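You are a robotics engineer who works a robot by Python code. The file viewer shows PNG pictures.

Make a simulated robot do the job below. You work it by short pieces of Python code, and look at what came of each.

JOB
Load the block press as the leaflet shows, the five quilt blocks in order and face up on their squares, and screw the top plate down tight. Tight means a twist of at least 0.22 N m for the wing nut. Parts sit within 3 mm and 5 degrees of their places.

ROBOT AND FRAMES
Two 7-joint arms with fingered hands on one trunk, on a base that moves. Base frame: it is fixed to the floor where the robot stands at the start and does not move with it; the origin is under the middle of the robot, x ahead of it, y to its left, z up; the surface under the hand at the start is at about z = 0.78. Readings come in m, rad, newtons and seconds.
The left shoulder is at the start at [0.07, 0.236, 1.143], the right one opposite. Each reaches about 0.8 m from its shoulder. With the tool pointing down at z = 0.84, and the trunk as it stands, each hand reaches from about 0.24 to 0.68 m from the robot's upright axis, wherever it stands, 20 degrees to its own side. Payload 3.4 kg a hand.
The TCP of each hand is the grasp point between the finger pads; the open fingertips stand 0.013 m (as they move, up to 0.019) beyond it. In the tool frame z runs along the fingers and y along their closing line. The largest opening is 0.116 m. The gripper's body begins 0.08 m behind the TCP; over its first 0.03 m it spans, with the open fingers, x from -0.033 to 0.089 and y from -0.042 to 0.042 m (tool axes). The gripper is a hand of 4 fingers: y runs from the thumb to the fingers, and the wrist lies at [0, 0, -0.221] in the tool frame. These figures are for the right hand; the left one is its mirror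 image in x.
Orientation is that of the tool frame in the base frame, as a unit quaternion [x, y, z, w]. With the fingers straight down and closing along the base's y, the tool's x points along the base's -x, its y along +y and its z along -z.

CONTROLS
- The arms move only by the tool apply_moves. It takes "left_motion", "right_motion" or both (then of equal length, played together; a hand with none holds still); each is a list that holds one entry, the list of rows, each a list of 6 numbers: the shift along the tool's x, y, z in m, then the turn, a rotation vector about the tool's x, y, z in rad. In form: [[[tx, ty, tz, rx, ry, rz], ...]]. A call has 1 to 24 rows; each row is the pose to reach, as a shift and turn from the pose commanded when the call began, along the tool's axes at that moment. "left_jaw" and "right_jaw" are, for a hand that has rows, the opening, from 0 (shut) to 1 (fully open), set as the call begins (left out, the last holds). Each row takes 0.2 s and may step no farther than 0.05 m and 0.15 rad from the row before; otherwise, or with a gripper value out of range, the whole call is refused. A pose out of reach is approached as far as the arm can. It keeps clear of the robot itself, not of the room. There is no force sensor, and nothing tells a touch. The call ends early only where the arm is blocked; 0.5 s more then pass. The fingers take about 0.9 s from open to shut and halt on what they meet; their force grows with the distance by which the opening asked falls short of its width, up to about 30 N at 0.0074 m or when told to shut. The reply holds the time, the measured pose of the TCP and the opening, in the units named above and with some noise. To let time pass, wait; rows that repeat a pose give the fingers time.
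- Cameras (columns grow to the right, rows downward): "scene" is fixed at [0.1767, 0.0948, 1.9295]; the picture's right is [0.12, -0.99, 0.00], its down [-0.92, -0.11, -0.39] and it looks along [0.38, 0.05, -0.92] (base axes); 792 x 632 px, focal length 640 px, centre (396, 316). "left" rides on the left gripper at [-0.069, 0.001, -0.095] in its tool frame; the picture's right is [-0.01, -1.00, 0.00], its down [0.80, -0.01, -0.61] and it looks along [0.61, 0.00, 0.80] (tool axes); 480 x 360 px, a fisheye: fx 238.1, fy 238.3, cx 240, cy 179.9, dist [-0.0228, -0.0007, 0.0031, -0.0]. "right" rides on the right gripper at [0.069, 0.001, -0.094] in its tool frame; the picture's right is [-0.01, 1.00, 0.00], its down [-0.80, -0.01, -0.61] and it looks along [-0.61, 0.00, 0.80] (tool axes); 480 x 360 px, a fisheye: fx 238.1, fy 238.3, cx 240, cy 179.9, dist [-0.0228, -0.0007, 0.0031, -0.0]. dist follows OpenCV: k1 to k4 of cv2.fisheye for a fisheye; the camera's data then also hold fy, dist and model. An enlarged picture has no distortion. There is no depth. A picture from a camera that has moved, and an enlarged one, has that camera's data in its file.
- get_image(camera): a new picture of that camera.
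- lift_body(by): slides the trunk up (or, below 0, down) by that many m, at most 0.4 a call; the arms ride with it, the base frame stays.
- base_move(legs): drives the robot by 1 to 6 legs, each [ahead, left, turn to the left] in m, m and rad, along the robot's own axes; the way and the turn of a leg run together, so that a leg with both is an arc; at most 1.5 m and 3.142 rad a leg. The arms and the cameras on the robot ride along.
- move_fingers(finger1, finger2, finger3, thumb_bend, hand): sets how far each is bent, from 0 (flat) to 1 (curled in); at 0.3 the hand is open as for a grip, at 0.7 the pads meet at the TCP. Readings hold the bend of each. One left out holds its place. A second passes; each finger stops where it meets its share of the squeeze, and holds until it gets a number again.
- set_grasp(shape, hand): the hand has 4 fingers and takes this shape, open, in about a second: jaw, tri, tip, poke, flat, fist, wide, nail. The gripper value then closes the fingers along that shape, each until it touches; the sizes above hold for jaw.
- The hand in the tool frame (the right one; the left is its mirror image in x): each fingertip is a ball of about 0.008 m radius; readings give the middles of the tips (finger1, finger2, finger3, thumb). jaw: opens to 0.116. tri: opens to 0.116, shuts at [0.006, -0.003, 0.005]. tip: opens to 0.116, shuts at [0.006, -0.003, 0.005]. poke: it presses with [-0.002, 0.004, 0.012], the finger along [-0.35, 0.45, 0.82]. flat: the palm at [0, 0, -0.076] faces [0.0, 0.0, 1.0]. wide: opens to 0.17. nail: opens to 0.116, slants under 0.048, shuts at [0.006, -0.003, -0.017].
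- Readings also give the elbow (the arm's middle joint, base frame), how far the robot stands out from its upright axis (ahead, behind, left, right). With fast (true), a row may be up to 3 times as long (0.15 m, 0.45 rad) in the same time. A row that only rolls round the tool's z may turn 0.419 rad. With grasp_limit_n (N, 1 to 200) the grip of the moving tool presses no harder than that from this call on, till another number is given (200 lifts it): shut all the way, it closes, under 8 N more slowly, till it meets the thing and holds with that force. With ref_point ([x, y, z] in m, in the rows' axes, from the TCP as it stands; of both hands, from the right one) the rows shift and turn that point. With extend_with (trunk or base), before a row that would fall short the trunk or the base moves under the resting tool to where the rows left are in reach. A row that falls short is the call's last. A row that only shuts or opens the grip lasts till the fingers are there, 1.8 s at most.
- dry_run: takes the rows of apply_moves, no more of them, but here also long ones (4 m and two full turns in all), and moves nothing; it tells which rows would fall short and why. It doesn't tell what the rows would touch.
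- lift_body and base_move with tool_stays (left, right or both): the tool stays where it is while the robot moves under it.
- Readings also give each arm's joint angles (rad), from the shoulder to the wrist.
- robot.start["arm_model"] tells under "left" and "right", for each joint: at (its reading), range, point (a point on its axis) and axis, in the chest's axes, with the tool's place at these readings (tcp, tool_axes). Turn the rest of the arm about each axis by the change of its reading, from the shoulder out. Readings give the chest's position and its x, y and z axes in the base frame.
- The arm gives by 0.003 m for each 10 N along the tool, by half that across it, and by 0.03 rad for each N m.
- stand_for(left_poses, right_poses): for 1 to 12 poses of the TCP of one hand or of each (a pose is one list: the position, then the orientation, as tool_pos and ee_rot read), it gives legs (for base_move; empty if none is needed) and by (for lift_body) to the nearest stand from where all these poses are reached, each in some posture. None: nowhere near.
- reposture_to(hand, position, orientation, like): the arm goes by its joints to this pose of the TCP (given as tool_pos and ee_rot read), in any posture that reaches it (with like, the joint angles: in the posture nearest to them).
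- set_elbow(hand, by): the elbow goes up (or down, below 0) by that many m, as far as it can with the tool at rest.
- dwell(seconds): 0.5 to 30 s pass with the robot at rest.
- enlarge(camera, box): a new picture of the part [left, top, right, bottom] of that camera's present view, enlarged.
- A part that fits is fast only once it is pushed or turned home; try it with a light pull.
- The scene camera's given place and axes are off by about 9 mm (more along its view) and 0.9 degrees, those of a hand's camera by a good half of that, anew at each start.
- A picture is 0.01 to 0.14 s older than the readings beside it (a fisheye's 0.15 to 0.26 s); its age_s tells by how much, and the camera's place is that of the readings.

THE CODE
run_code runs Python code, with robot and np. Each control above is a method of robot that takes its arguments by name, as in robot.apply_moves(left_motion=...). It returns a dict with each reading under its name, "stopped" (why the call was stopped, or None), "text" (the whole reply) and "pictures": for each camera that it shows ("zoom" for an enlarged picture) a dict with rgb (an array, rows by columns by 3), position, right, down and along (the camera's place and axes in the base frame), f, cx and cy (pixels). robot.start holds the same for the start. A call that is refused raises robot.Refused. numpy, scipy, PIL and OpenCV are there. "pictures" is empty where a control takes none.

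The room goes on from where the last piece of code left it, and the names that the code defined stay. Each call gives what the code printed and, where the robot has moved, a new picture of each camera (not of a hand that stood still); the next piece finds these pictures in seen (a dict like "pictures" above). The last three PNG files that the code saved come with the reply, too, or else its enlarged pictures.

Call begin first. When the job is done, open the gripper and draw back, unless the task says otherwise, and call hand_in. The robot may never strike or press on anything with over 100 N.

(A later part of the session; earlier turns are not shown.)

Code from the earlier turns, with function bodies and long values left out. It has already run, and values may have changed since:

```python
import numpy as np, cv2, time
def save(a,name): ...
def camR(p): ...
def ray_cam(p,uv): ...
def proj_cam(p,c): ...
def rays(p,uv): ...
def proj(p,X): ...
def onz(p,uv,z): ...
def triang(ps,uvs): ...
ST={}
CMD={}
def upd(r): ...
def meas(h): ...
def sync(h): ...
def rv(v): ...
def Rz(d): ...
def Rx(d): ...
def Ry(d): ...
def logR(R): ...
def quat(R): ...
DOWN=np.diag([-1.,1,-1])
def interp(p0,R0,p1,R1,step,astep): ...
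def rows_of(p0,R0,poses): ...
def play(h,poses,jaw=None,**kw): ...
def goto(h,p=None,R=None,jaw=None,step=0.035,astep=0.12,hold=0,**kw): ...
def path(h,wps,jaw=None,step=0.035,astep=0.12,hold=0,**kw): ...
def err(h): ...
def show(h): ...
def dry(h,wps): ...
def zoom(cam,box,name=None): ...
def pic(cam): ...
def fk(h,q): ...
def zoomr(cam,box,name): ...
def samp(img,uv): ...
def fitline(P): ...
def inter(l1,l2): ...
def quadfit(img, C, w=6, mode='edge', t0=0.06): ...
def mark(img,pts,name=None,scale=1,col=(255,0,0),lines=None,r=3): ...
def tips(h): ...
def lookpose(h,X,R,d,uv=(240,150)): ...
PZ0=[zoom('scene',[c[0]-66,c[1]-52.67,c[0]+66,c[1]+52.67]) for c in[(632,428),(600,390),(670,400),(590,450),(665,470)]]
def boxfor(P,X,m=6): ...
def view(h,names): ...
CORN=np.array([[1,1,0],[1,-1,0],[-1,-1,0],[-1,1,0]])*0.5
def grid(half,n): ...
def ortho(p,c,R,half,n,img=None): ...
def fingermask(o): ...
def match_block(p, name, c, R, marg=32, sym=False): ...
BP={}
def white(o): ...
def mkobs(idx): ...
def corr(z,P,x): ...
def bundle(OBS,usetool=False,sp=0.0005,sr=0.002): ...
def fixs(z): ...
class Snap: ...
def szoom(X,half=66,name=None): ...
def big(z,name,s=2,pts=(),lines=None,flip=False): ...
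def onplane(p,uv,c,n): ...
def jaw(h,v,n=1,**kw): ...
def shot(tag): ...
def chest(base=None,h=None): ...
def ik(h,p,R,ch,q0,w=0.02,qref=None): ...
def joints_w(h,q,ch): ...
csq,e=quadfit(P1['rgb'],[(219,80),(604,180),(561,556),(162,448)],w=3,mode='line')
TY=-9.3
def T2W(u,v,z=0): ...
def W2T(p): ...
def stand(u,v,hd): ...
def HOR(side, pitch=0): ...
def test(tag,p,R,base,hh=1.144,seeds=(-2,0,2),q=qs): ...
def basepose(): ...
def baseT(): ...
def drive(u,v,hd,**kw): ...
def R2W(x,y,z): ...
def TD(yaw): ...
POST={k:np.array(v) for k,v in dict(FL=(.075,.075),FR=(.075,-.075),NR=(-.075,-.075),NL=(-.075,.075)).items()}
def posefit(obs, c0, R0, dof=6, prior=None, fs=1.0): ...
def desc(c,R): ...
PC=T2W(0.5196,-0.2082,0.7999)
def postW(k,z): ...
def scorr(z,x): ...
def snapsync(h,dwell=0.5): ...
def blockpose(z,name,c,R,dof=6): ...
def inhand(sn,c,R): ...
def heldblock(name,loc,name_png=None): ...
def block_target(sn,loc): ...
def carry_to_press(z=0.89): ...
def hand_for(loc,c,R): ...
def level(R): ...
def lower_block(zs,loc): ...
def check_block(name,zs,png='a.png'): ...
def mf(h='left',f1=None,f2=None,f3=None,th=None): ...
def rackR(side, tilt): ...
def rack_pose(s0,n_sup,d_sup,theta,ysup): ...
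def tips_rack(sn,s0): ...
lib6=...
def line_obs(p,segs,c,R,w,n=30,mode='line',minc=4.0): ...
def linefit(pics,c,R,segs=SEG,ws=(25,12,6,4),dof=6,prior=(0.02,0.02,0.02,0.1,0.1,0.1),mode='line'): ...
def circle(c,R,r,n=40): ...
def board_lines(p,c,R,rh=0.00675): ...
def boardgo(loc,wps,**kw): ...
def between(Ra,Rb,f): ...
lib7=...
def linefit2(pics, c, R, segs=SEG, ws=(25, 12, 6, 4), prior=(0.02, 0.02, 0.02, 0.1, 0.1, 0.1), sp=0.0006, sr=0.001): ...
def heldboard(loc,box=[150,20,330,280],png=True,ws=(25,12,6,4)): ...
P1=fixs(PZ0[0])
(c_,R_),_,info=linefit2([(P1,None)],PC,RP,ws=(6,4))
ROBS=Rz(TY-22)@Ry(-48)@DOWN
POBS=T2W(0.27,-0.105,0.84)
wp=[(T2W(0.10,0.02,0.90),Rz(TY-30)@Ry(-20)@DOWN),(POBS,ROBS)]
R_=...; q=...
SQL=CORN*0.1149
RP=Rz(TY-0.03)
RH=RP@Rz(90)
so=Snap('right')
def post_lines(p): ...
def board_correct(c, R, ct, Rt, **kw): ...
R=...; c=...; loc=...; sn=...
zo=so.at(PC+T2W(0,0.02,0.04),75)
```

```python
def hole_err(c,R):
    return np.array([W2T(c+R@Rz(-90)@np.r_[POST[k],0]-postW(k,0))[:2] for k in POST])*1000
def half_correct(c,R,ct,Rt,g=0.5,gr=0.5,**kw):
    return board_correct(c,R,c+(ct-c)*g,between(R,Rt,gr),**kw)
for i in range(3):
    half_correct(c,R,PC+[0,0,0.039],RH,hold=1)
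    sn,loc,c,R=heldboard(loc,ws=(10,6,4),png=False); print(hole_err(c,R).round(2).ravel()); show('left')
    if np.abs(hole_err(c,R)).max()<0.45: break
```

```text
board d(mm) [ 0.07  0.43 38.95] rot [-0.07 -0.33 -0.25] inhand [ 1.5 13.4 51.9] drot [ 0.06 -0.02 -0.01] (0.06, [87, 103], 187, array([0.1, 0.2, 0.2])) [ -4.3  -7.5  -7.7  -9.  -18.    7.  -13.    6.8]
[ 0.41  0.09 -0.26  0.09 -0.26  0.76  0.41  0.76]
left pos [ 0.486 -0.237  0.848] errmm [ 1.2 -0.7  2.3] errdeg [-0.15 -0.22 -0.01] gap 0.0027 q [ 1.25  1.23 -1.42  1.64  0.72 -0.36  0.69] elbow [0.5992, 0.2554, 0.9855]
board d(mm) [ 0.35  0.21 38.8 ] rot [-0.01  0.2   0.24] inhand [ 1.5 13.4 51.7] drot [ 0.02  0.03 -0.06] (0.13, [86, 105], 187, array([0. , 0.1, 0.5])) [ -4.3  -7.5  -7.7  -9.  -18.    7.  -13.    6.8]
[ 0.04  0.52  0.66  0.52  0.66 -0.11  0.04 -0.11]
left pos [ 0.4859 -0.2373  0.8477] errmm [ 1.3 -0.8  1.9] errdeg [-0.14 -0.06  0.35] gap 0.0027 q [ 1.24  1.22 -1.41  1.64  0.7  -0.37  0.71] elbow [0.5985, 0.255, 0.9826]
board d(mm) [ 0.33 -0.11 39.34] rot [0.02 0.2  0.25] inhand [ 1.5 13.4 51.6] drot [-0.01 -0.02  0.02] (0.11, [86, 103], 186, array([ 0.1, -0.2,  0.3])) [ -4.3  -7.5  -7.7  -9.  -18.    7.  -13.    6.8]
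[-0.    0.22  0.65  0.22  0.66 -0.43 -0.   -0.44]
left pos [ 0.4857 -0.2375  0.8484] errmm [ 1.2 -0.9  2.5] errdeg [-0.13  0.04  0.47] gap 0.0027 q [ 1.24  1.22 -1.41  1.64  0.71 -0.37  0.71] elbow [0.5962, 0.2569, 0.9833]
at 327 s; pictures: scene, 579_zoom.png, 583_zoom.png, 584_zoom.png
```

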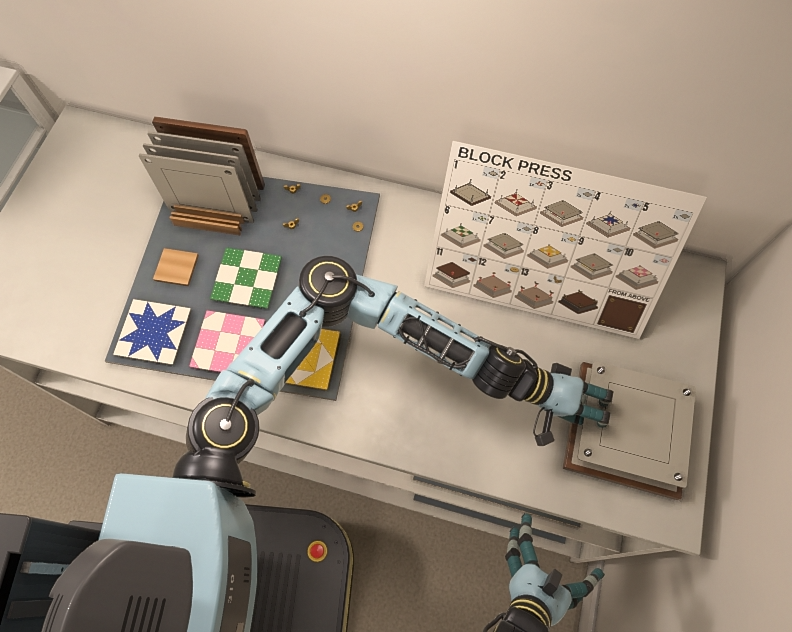

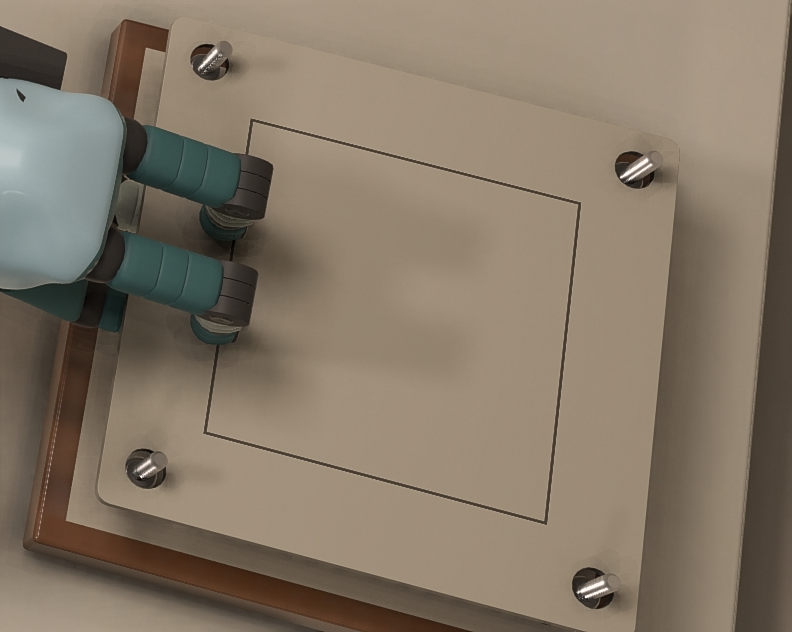

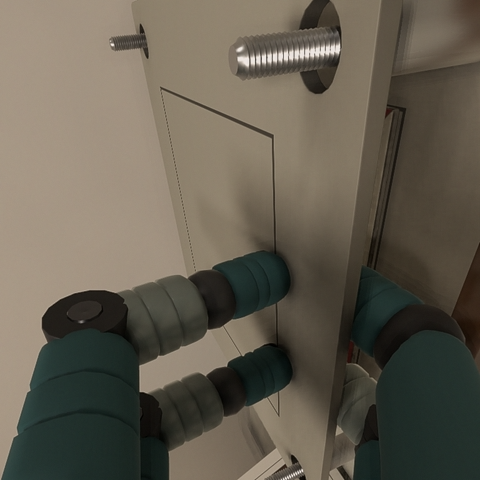

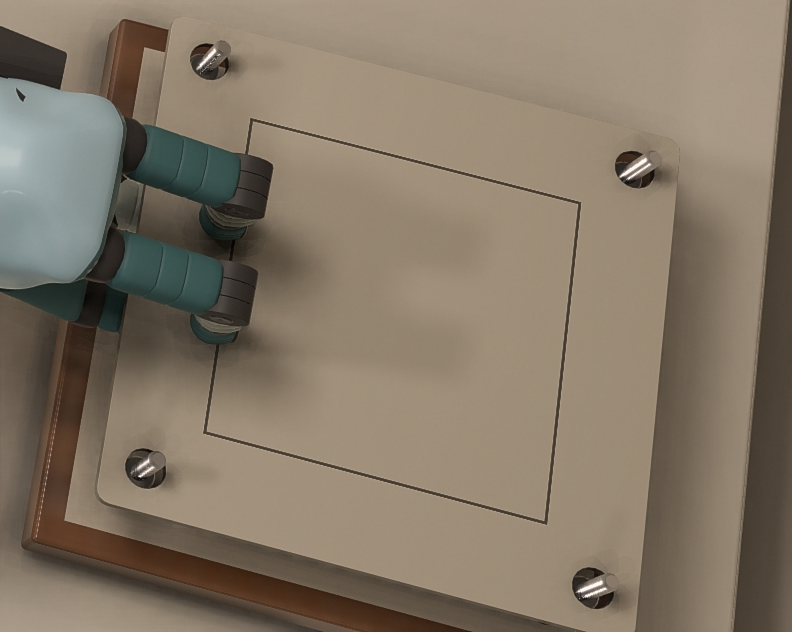

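```python
goto('left',CMD['left'][0]-[0,0,0.012],step=0.002)
sn,loc,c,R=heldboard(loc,ws=(15,8,4),png=False); print(hole_err(c,R).round(2).ravel()); show('left')
zo=so.at(PC+T2W(0,0.02,0.03),75); big(zo,'c.png',2,flip=True)
z=sn.zoom([260,60,420,280],'a.png')
```

```text
board d(mm) [ 0.32 -0.46 27.13] rot [-0.02  0.14  0.24] inhand [ 1.5 13.4 52. ] drot [-0.03  0.03 -0.  ] (0.13, [87, 103], 187, array([0.1, 0.3, 0.2])) [ -4.3  -7.5  -7.7  -9.  -18.    7.  -13.    6.8]
[ 0.01 -0.15  0.64 -0.15  0.64 -0.78  0.01 -0.78]
left pos [ 0.4856 -0.2372  0.835 ] errmm [ 1.1 -0.6  1.1] errdeg [-0.13  0.04  0.47] gap 0.0027 q [ 1.21  1.21 -1.4   1.63  0.66 -0.35  0.74] elbow [0.5964, 0.2553, 0.9796]
at 329 s; pictures: scene, left, c.png, a.png
```

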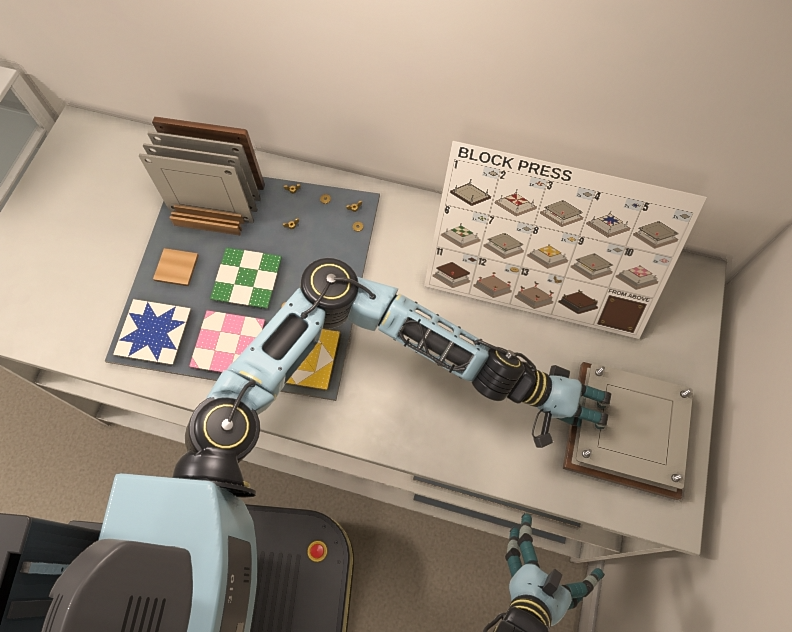

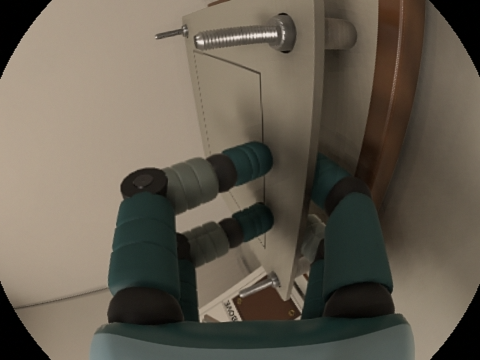

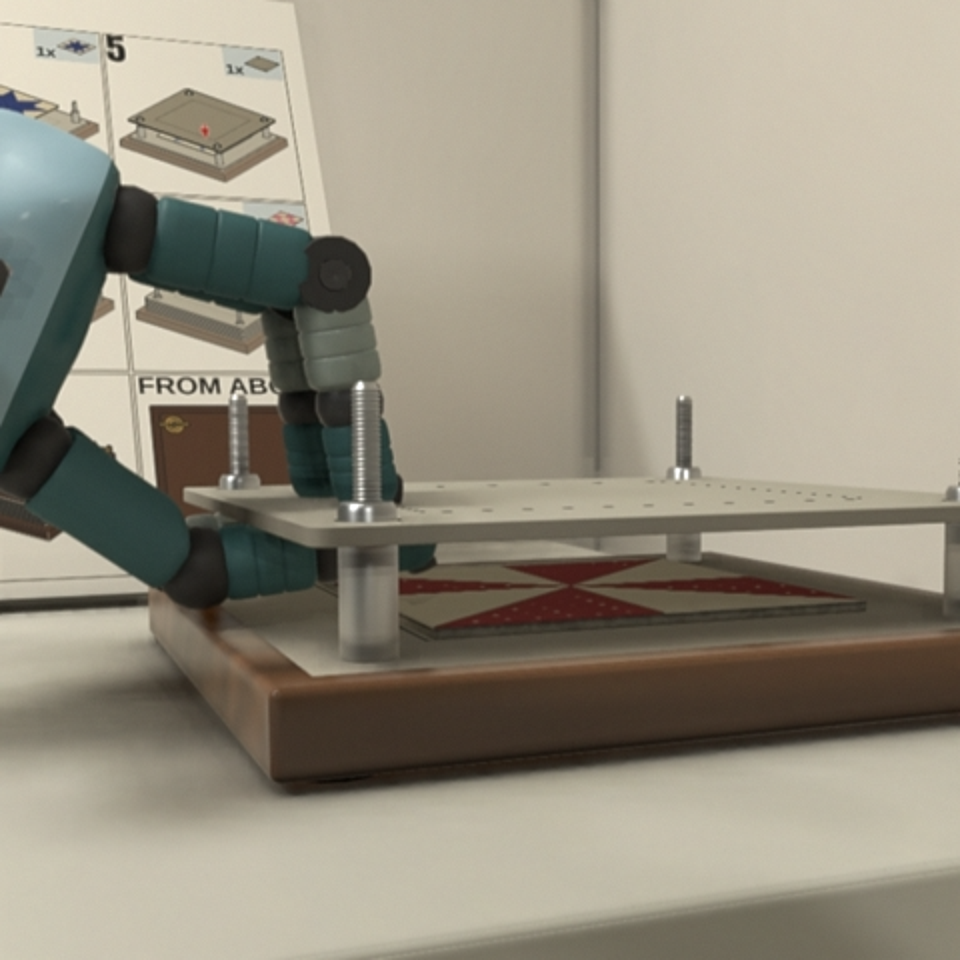

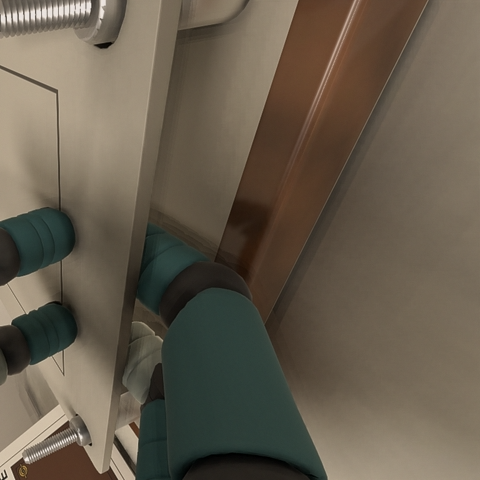

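```python
mf(f1=0.6,f2=0.6,f3=0.635,th=0.635); print(tips('left')*1000)
zo=so.at(PC+T2W(0,0.02,0.03),75); a1=zo['rgb'][::-1,::-1]
goto('left',CMD['left'][0]+T2W(0,0.028,0),step=0.004)
zo=so.at(PC+T2W(0,0.02,0.03),75); a2=zo['rgb'][::-1,::-1]
goto('left',CMD['left'][0]+T2W(0,0.024,0),step=0.002)
zo=so.at(PC+T2W(0,0.02,0.03),75); a3=zo['rgb'][::-1,::-1]
save(np.hstack([a1,a2,a3]),'a.png'); show('left')
def check_board(zt,png='b.png'):
    z=szoom(np.r_[PC[:2],zt],88)
    (c,R),_,info=linefit2([(z,None)],np.r_[PC[:2],zt],RH,ws=(12,6,4),prior=(0.01,0.01,0.0001,0.001,0.001,0.05))
    print('board d(mm)',(W2T(c-PC)*1000).round(2),'rot',np.degrees(logR(RH.T@R)).round(2),info); save(z['rgb'],png)
check_board(0.8059)
```

```text
[[-19.6  22.4   2. ]
 [ 18.8  21.6   3.7]
 [ 19.3 -13.    4.8]
 [-19.4 -24.3   6.5]]
left pos [ 0.494  -0.1851  0.8342] errmm [1.1 0.1 0.3] errdeg [-0.01  0.06 -0.1 ] gap 0.0391 q [ 1.11  1.4  -1.35  1.84  0.54 -0.34  0.87] elbow [0.6104, 0.3014, 0.9887]
board d(mm) [ 2.77 -1.96  6.  ] rot [ 0.   -0.    1.06] (0.06, [51], 36, array([], dtype=float64))
at 335 s; pictures: scene, left, a.png, b.png
```

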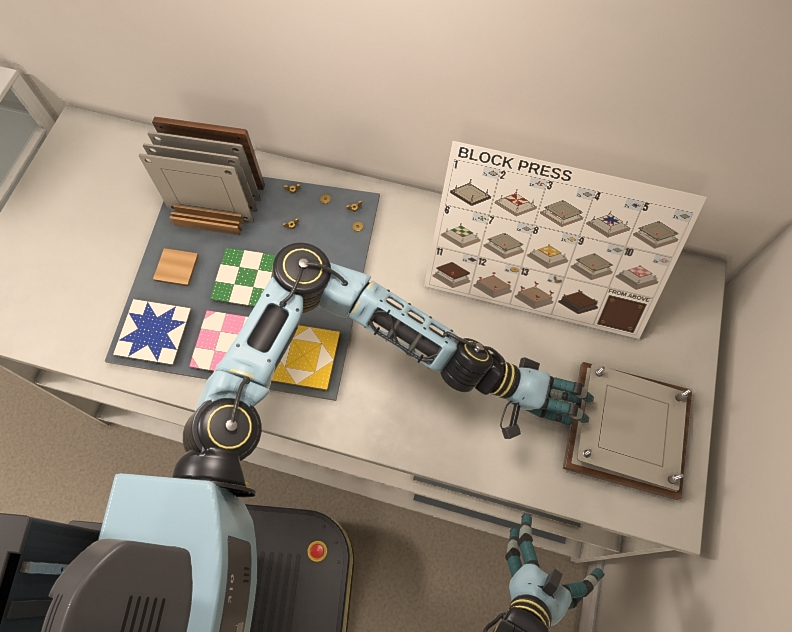

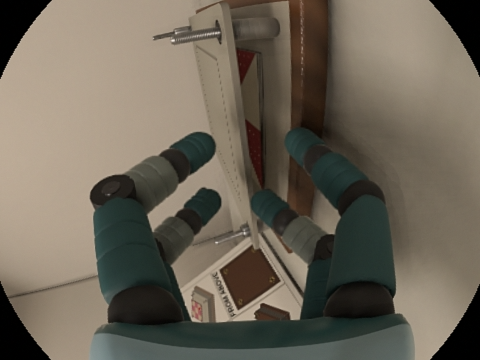

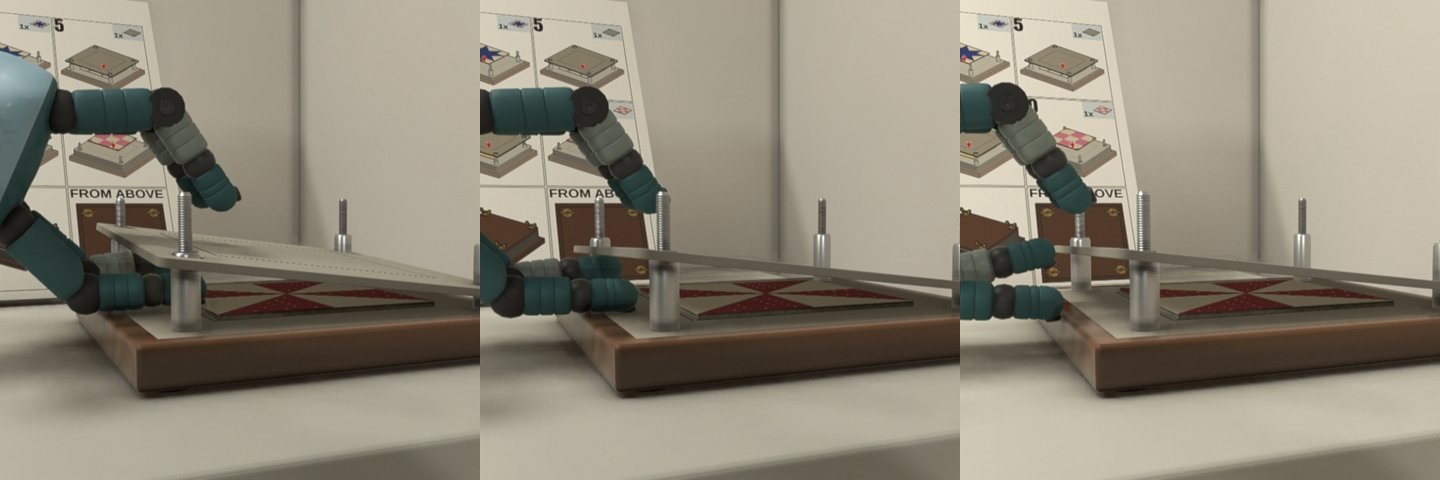

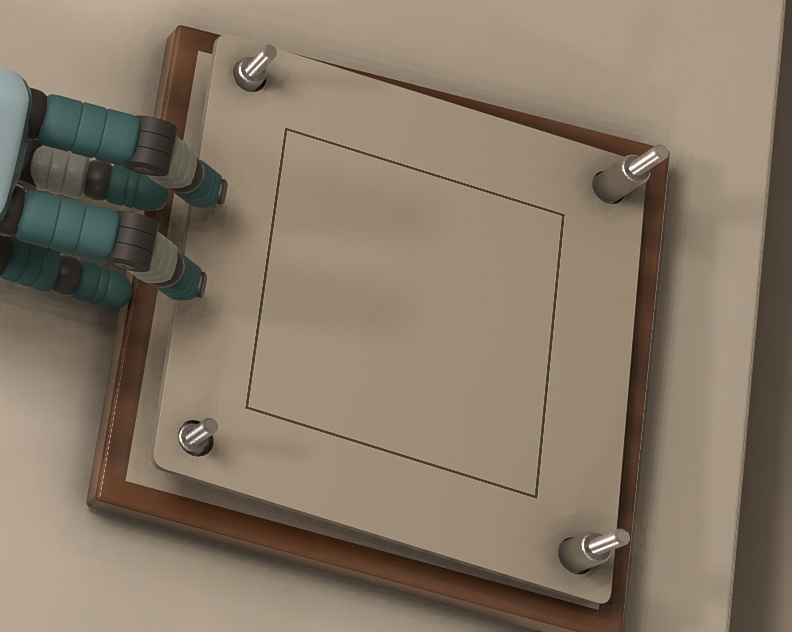

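```python
sn=snapsync('left'); print(sn.tips*1000, ST['left_bend'])
zl=sn.zoom([150,0,290,260]); zs=szoom(np.r_[PC[:2],0.815],88)
Rg0=RP@Rx(8)@Rz(90)
(c,R),hp,info=linefit2([(zs,None),(zl,0)],PC+[0,0,0.018],Rg0); print(W2T(c-PC)*1000,np.degrees(logR(RP.T@R@Rz(-90))),info); print(hole_err(c,R), [(c+R@Rz(-90)@np.r_[POST[k],0])[2] for k in POST])
ims=[sn.at(postW('NL',0.83),30)['rgb'],so.at(postW('NL',0.83),20)['rgb'][::-1,::-1],so.at(postW('FL',0.83),20)['rgb'][::-1,::-1],so.at(postW('NR',0.81),20)['rgb'][::-1,::-1]]
save(np.vstack([np.hstack(ims[:2]),np.hstack(ims[2:])]),'a.png'); big(zl,'b.png',1.5,lines=board_lines(zl,*hp[0]))
```

```text
[[-19.6  21.9   4.1]
 [ 18.8  21.6   3.7]
 [ 19.  -11.2   4.2]
 [-19.  -31.2   9.6]] [0.6, 0.61, 0.68, 0.63]
[ 7.2391 -7.3018 -4.5566] [4.3971 1.3787 0.4314] (0.36, [102, 55], 113, array([ 0.3, -0.1, -0.8]))
[[ 6.7206 -6.8911]
 [ 7.7106 -6.4458]
 [ 7.7576 -7.7125]
 [ 6.7676 -8.1577]] [np.float64(0.7993186055974566), np.float64(0.7878060208995532), np.float64(0.79136827618198), np.float64(0.8028808608798834)]
at 336 s; pictures: scene, a.png, b.png
```

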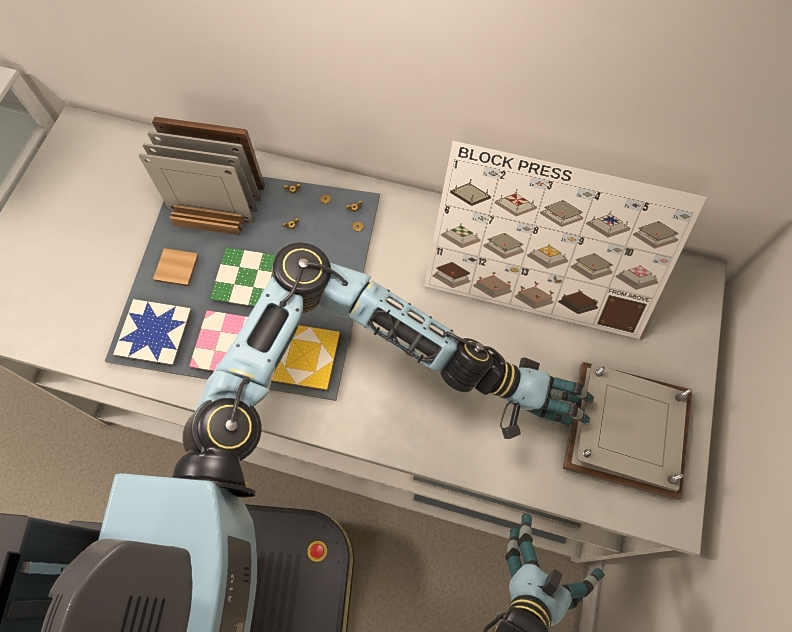

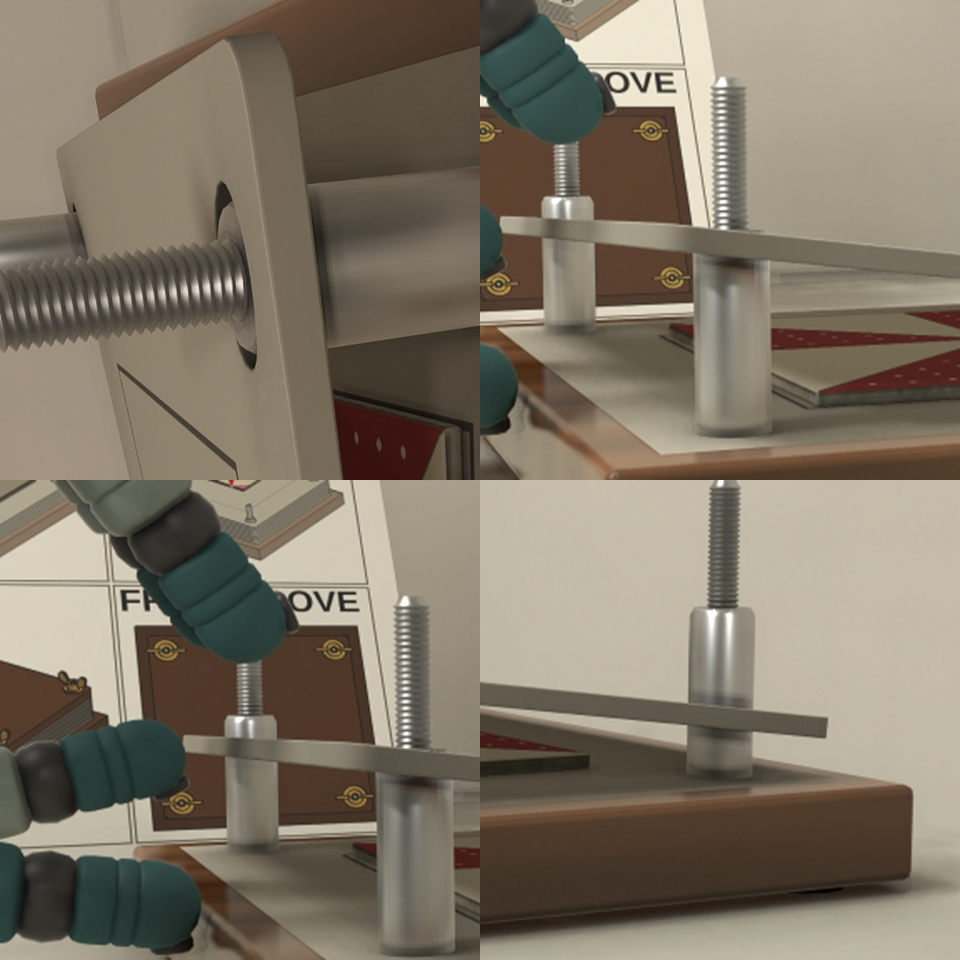

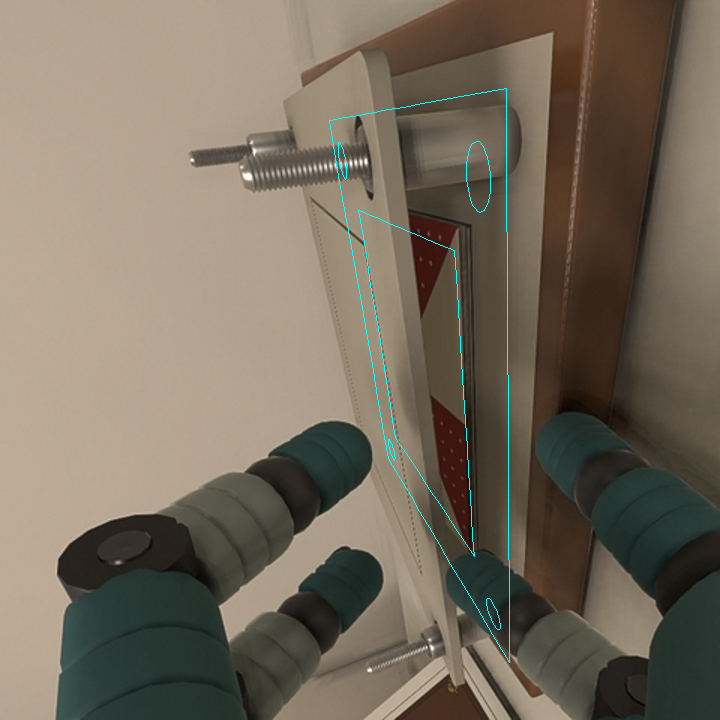

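```python
goto('left',CMD['left'][0]+T2W(0,0.03,0.005),step=0.01)
path('left',[(T2W(0.5196,-0.07,0.87),HOR(1,45)),(T2W(0.5196,-0.132,0.865),HOR(1,80))],jaw=0.03,step=0.02)
sn=snapsync('left'); print(sn.tips*1000, W2T(sn.pt+sn.tips@sn.Rt.T))
ims=[]
for zt in(0.843,0.838,0.833):
    goto('left',T2W(0.5196,-0.132,zt),HOR(1,80),step=0.003); show('left')
    ims.append(so.at(PC+T2W(0,0.02,0.03),75)['rgb'][::-1,::-1])
save(np.hstack(ims),'a.png')
```

```text
[[-18.8  10.8   3.6]
 [ 18.8  10.3   4. ]
 [ 19.2 -10.    3.9]
 [-19.3 -10.6   4.7]] [[ 0.4997 -0.1439  0.8636]
 [ 0.5373 -0.1436  0.8631]
 [ 0.5378 -0.1236  0.8596]
 [ 0.4993 -0.1231  0.8587]]
left pos [ 0.4916 -0.2141  0.8433] errmm [0.2 0.1 0.3] errdeg [0.35 0.2  0.07] gap 0.0042 q [ 1.57  0.61 -1.32  0.72  1.4  -1.55 -0.1 ] elbow [0.4888, 0.1271, 1.0244]
left pos [ 0.4915 -0.213   0.8369] errmm [ 0.1  1.2 -1.1] errdeg [0.35 0.2  0.07] gap 0.0042 q [ 1.55  0.62 -1.32  0.72  1.4  -1.54 -0.1 ] elbow [0.4927, 0.1301, 1.0216]
left pos [ 0.4917 -0.2137  0.8326] errmm [ 0.3  0.5 -0.4] errdeg [0.35 0.2  0.07] gap 0.0042 q [ 1.54  0.62 -1.32  0.74  1.4  -1.54 -0.09] elbow [0.491, 0.1298, 1.019]
at 344 s; pictures: scene, left, a.png
```

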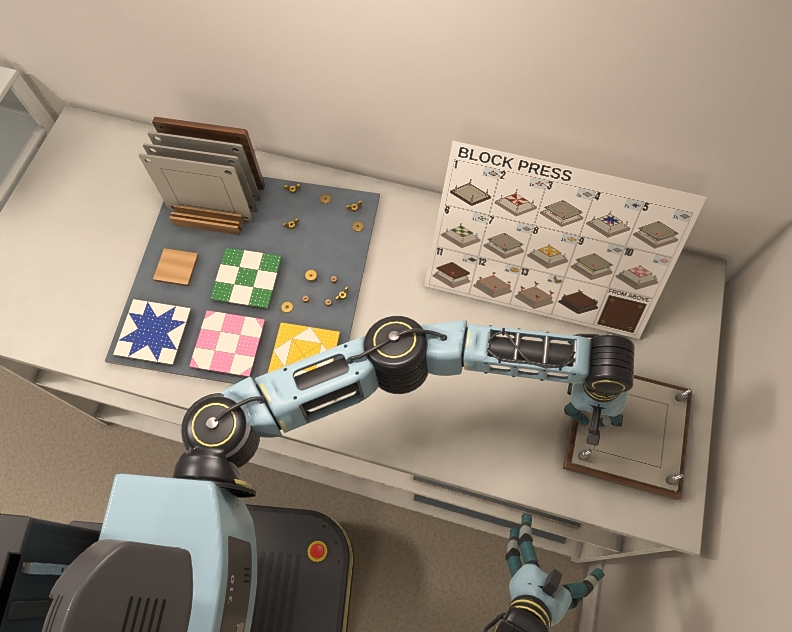

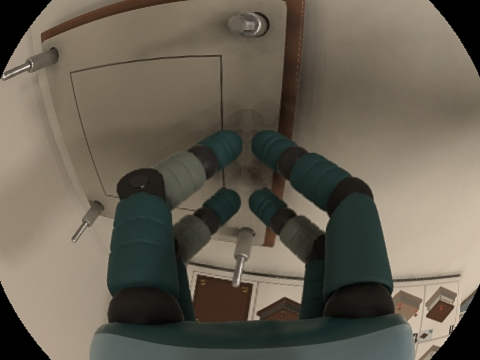

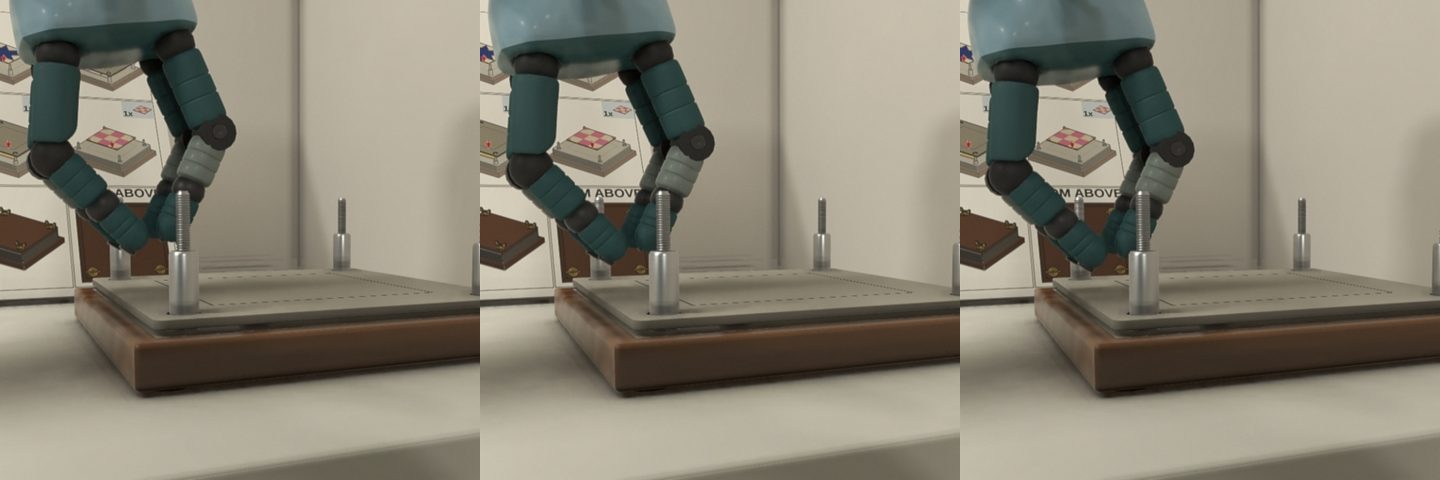

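```python
path('left',[(T2W(0.5196,-0.132,0.88),HOR(1,80)),(T2W(0.52,0.02,0.92),HOR(1,80))],step=0.025)
check_board(0.8059)
print(so.F['position'],so.pt)
sync('right')
goto('right',T2W(0.25,-0.12,0.789),ROBS); so=Snap('right'); print(W2T(so.F['position']))
def gapview(so,zs,name='a.png',half=45):
    z=so.at(np.r_[(PC+T2W(-0.057,0))[:2],np.mean(zs)],half)
    # unwarp onto the plane of the blocks' front edges
    vv=np.linspace(0.11,-0.11,1100); zz=np.linspace(0.845,0.79,550)
    V,Z=np.meshgrid(vv,zz); X=np.stack([np.full_like(V,-0.057),V,Z],-1).reshape(-1,3)@RP.T+[PC[0],PC[1],0]
    uv=proj(z,X).reshape(550,1100,2)
    o=cv2.remap(z['rgb'],(uv[...,0]-.5).astype(np.float32),(uv[...,1]-.5).astype(np.float32),cv2.INTER_CUBIC)
    o=np.clip((o/255.)**0.7*255,0,255).astype(np.uint8)
    for v in(-0.057,0.057):
        x=int(round((0.11-v)/0.22*1099)); o[:20,x]=o[-40:,x]=(255,0,0)
    save(o,name); return z
z=gapview(so,[0.801],half=60)
```

```text
board d(mm) [-0.45  0.29  6.01] rot [0.03 0.03 0.05] (0.09, [120], 120, array([], dtype=float64))
[ 0.1576 -0.0894  0.8483] [ 0.2497 -0.1515  0.8393]
[ 0.1483 -0.0755  0.798 ]
at 348 s; pictures: scene, right, left, b.png, a.png
```

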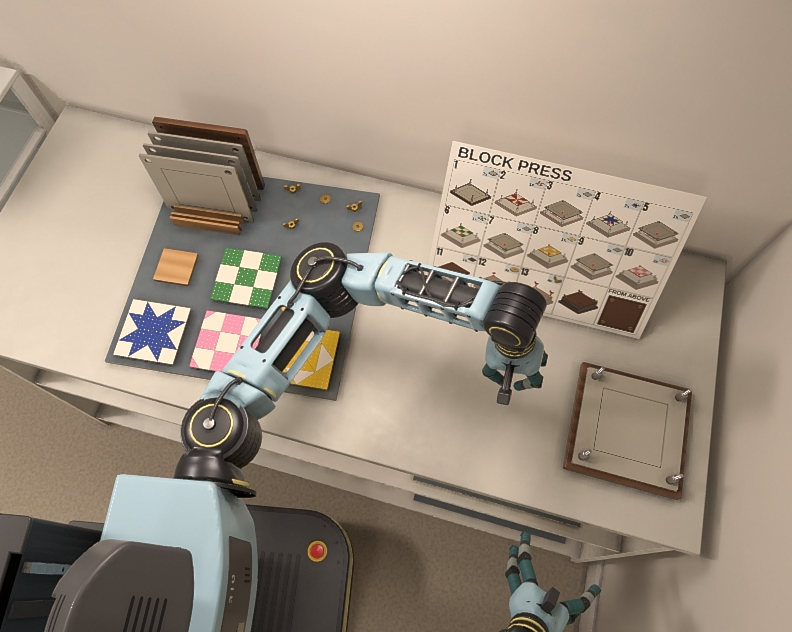

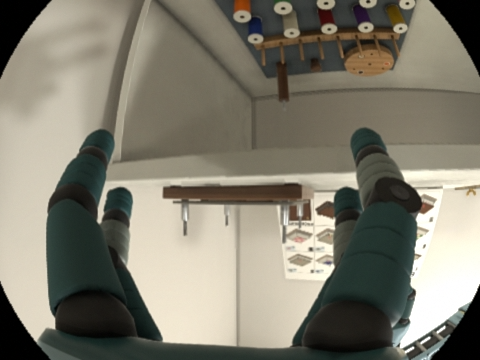

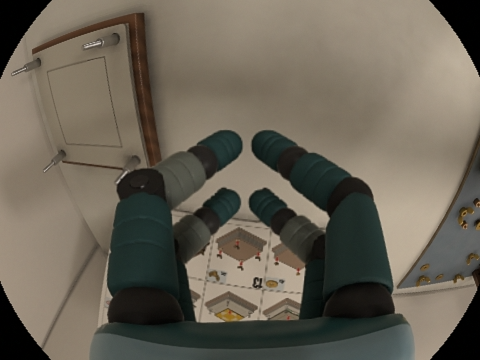

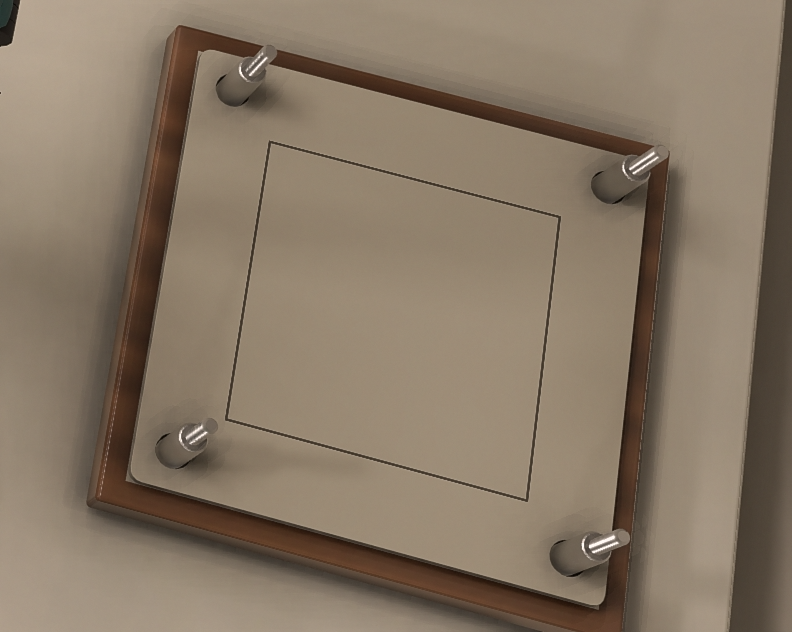

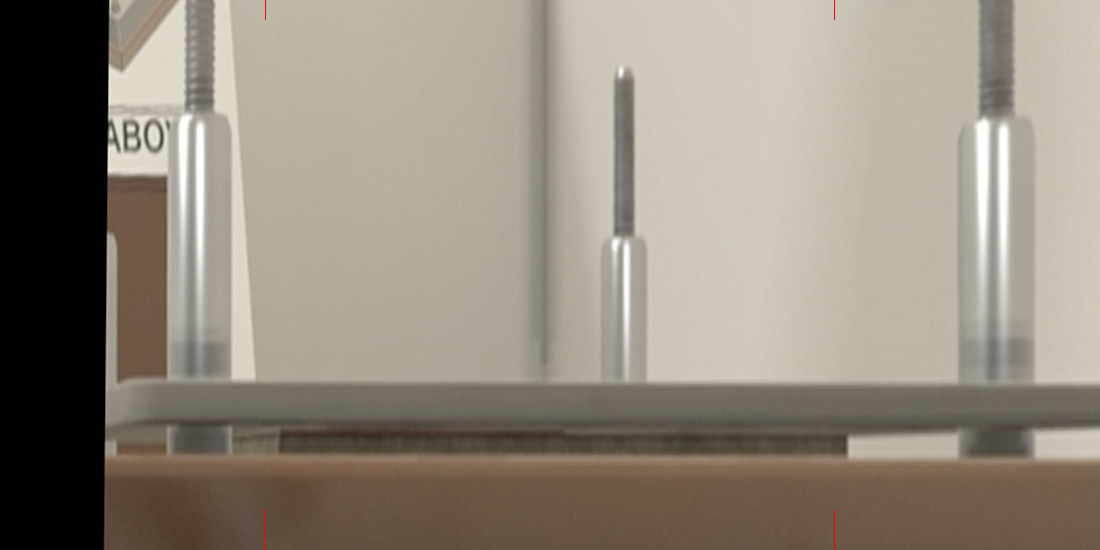

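```python
def park_right():
    sync('right'); dz=ST['chest position'][2]-1.144; hd=np.degrees(basepose()[2])
    path('right',[(R2W(0.45,-0.05,1.03+dz),Rz(TY-30)@Ry(-20)@DOWN),(R2W(0.33,-0.17,0.96+dz),Rz(hd+40)@DOWN)])
def trunk(h,stays=None):
    by=float(h-ST['chest position'][2])
    if abs(by)>0.01: upd(robot.lift_body(by=by,**({'tool_stays':stays} if stays else {})))
    sync('left'); sync('right')
def pick_block(name,dv):
    c,yaw=BP[name]; Rg=Rz(180+yaw)@DOWN
    drive(0.04,W2T(c)[1]+dv,-80)
    upd(robot.set_grasp(shape='wide',hand='left'))
    path('left',[(np.r_[c[:2],0.92],Rg),(np.r_[c[:2],0.85],Rg)],jaw=0.76,grasp_limit_n=200); sn=snapsync('left')
    sn,loc=heldblock(name,inhand(sn,c,Rz(yaw))); cb,yaw=block_target(sn,loc); Rg=Rz(180+yaw)@DOWN
    goto('left',np.r_[cb[:2],cb[2]+0.005],Rg,step=0.01)
    sn,loc=heldblock(name,(np.array([0,0,0.005]),Rg.T@Rz(yaw)))
    goto('left',CMD['left'][0]+sn.Rt@(loc[0]-[0,0,0.0026]))
    sn,loc=heldblock(name,loc)
    assert 0.0012<loc[0][2]<0.0037 and np.abs(loc[0][:2]).max()<0.002, loc[0]
    jaw('left',0.6,n=3,grasp_limit_n=4)
    goto('left',CMD['left'][0]+[0,0,0.005],step=0.003)
    sn,loc=heldblock(name,loc,'a.png'); print(ST['left_finger_gap'])
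    return sn,loc
park_right(); show('right')
goto('left',T2W(0.52,0.12,0.90),TD(135))
trunk(1.144,'left')
goto('left',T2W(0.50,0.12,0.94),TD(180)); show('left')
name='blue'; sn,loc=pick_block(name,0.30)
```

```text
right pos [-0.053   0.0967  0.8277] errmm [-1.3  1.4 -0.4] errdeg [-0.3  -0.11  0.16] gap 0.1159 q [ 1.52  1.04 -1.35  2.39 -1.47  1.71  2.22] elbow [-0.3438, 0.1865, 1.0042]
left pos [0.5134 0.0348 0.938 ] errmm [ 0.6 -2.8 -2. ] errdeg [-0.25 -0.21  0.01] gap 0.0042 q [ 1.47  1.5  -1.4   1.98  1.59 -1.64  0.29] elbow [0.6217, 0.3212, 1.1393]
base T [  0.0414   0.9815 -79.2789] out [0.459, 0.263, 0.57, 0.522]
block T [0.4619 0.6805 0.7985] tilt/yaw(deg) [0.31 0.06 5.85] inhand [-0.2851  0.6758 50.6184] [ 0.32 -0.05 -0.13] 0.991 0.18 16
block T [0.4628 0.6803 0.7986] tilt/yaw(deg) [0.17 0.14 5.77] inhand [ 0.254  -1.7867  4.8632] [ 0.31 -0.37 -0.11] 0.986 0.21 15
block T [0.463  0.6806 0.7984] tilt/yaw(deg) [0.17 0.06 5.8 ] inhand [0.108  0.4896 2.4712] [-0.01 -0.02  0.01] 0.987 0.2 15
block T [0.4619 0.6795 0.8031] tilt/yaw(deg) [0.2  0.02 6.26] inhand [0.2243 0.6128 3.3773] [ 0.01  0.   -0.48] 0.987 0.18 12
0.1107
at 370 s; pictures: scene, right, left, a.png
```

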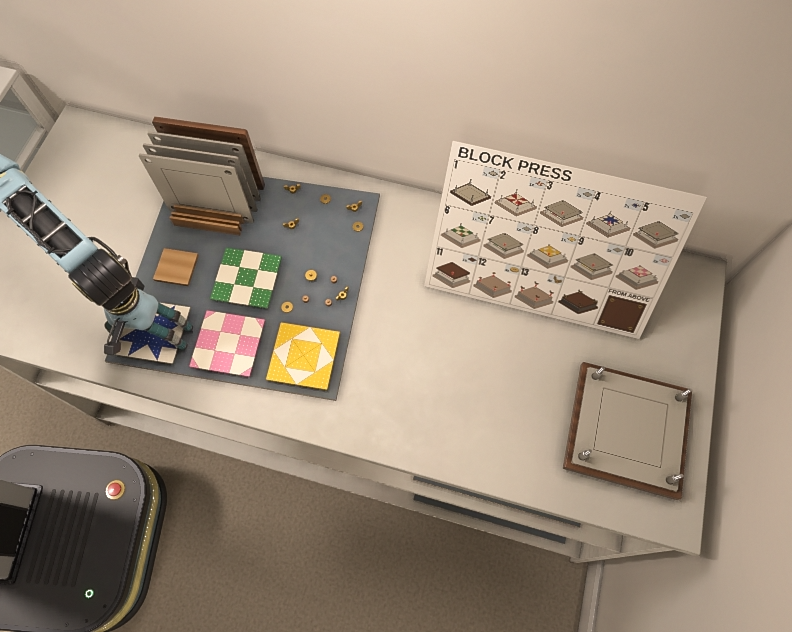

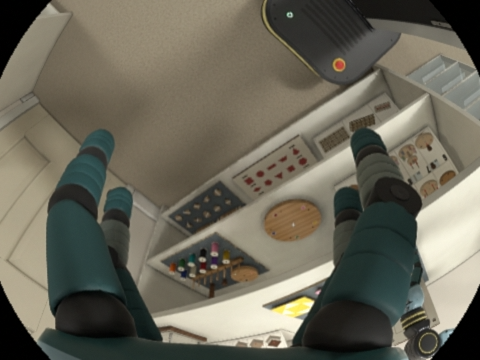

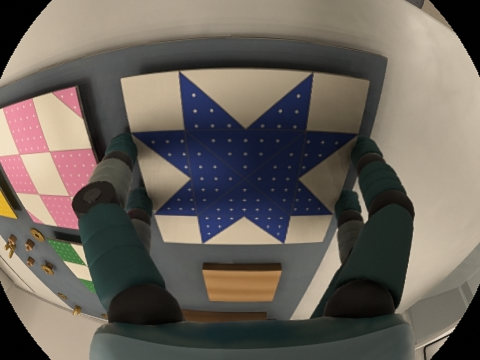

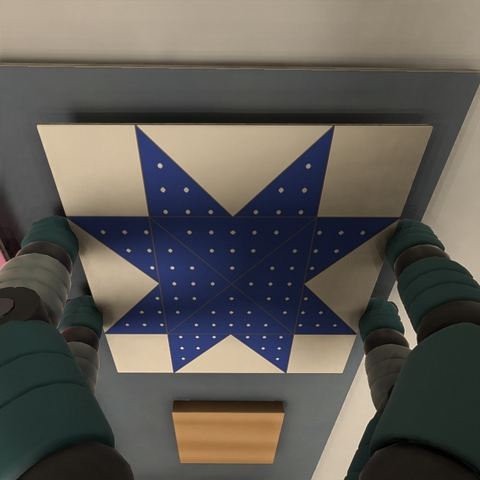

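```python
def fingermask(o):
    o=o.astype(int); r,g,b=o[...,0],o[...,1],o[...,2]
    m=((g>r+8)&(b>r+5)&(abs(g-b)<22))|((o.max(2)<150)&(o.max(2)-o.min(2)<22))
    m=cv2.morphologyEx(m.astype(np.uint8),cv2.MORPH_OPEN,np.ones((7,7),np.uint8))
    return cv2.dilate(m,np.ones((13,13),np.uint8))>0
def scene_block(name,c,R):
    z=szoom(c,66); c2,R2,s_,e,n_=blockpose(z,name,c,R,3)
    print('  scene:',(W2T(c2-PC)*1000).round(2),np.degrees(logR(RP.T@R2))[2].round(2),round(s_,3),round(e,2),n_); return c2,R2,s_,e
def place_block(name,loc,zs,aim=(0,0)):
    carry_to_press()
    sn,loc=heldblock(name,loc); CMD['left']=(sn.pt,sn.Rt)
    tgt=PC+T2W(*aim)
    p,R=hand_for(loc,np.r_[tgt[:2],0.885],RP); R=level(R); goto('left',p,R,step=0.025)
    p[2]=zs+0.0165; goto('left',p,R,step=0.015)
    for i in range(3):
        sn,loc=heldblock(name,loc); c=sn.pt+sn.Rt@loc[0]; Rb=sn.Rt@loc[1]
        try:
            c2,R2,s_,e=scene_block(name,c,Rb)
            if s_>0.9 and np.linalg.norm(c2-c)<0.003: c=c2
        except Exception as ex: print('  scene failed')
        d=tgt-c; d[2]=0
        if np.linalg.norm(d)<0.0005 or i==2: break
        goto('left',CMD['left'][0]+d*0.65,hold=1)
    goto('left',CMD['left'][0]+[0,0,zs+0.0145-sn.pt[2]])
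    jaw('left',0.78,n=2)
    goto('left',CMD['left'][0]+[0,0,0.085],step=0.02)
    goto('left',T2W(0.50,0.0,0.94))
    return check_block(name,zs)
ZS=[0.7999+0.006*i for i in range(5)]
place_block('blue',loc,ZS[1],aim=(-0.0002,0.00015))
```

```text
base T [  0.0445   0.22   -78.809 ] out [0.422, 0.263, 0.573, 0.522]
block T [ 0.5258 -0.0362  0.8857] tilt/yaw(deg) [0.06 0.01 1.09] inhand [0.2536 0.6917 3.7854] [-0.01 -0.09 -0.  ] 0.987 0.2 14
block T [ 0.5183 -0.2096  0.8194] tilt/yaw(deg) [0.23 0.48 0.12] inhand [0.3717 0.748  4.2913] [ 0.06 -0.02  0.  ] 0.983 0.2 16
  scene: [-0.89 -1.64 19.52] 0.32 0.993 0.22 6
block T [ 0.5196 -0.2088  0.8192] tilt/yaw(deg) [0.18 0.36 0.12] inhand [0.393  0.7522 4.3362] [0.   0.01 0.  ] 0.981 0.2 16
  scene: [-0.35 -1.04 19.34] 0.32 0.993 0.32 6
block T [ 0.5186 -0.2078  0.8187] tilt/yaw(deg) [0.3  0.44 0.11] inhand [0.4088 0.7248 4.2819] [ 0.02  0.01 -0.01] 0.982 0.22 16
  scene: [ 0.15 -0.1  18.79] 0.32 0.993 0.3 6
blue offset mm [0.72 0.03 8.  ] yaw 0.3 (0.9953253765568149, np.float64(0.42424198187387757), 16, 0)
at 390 s; pictures: scene, right, left, a.png
```

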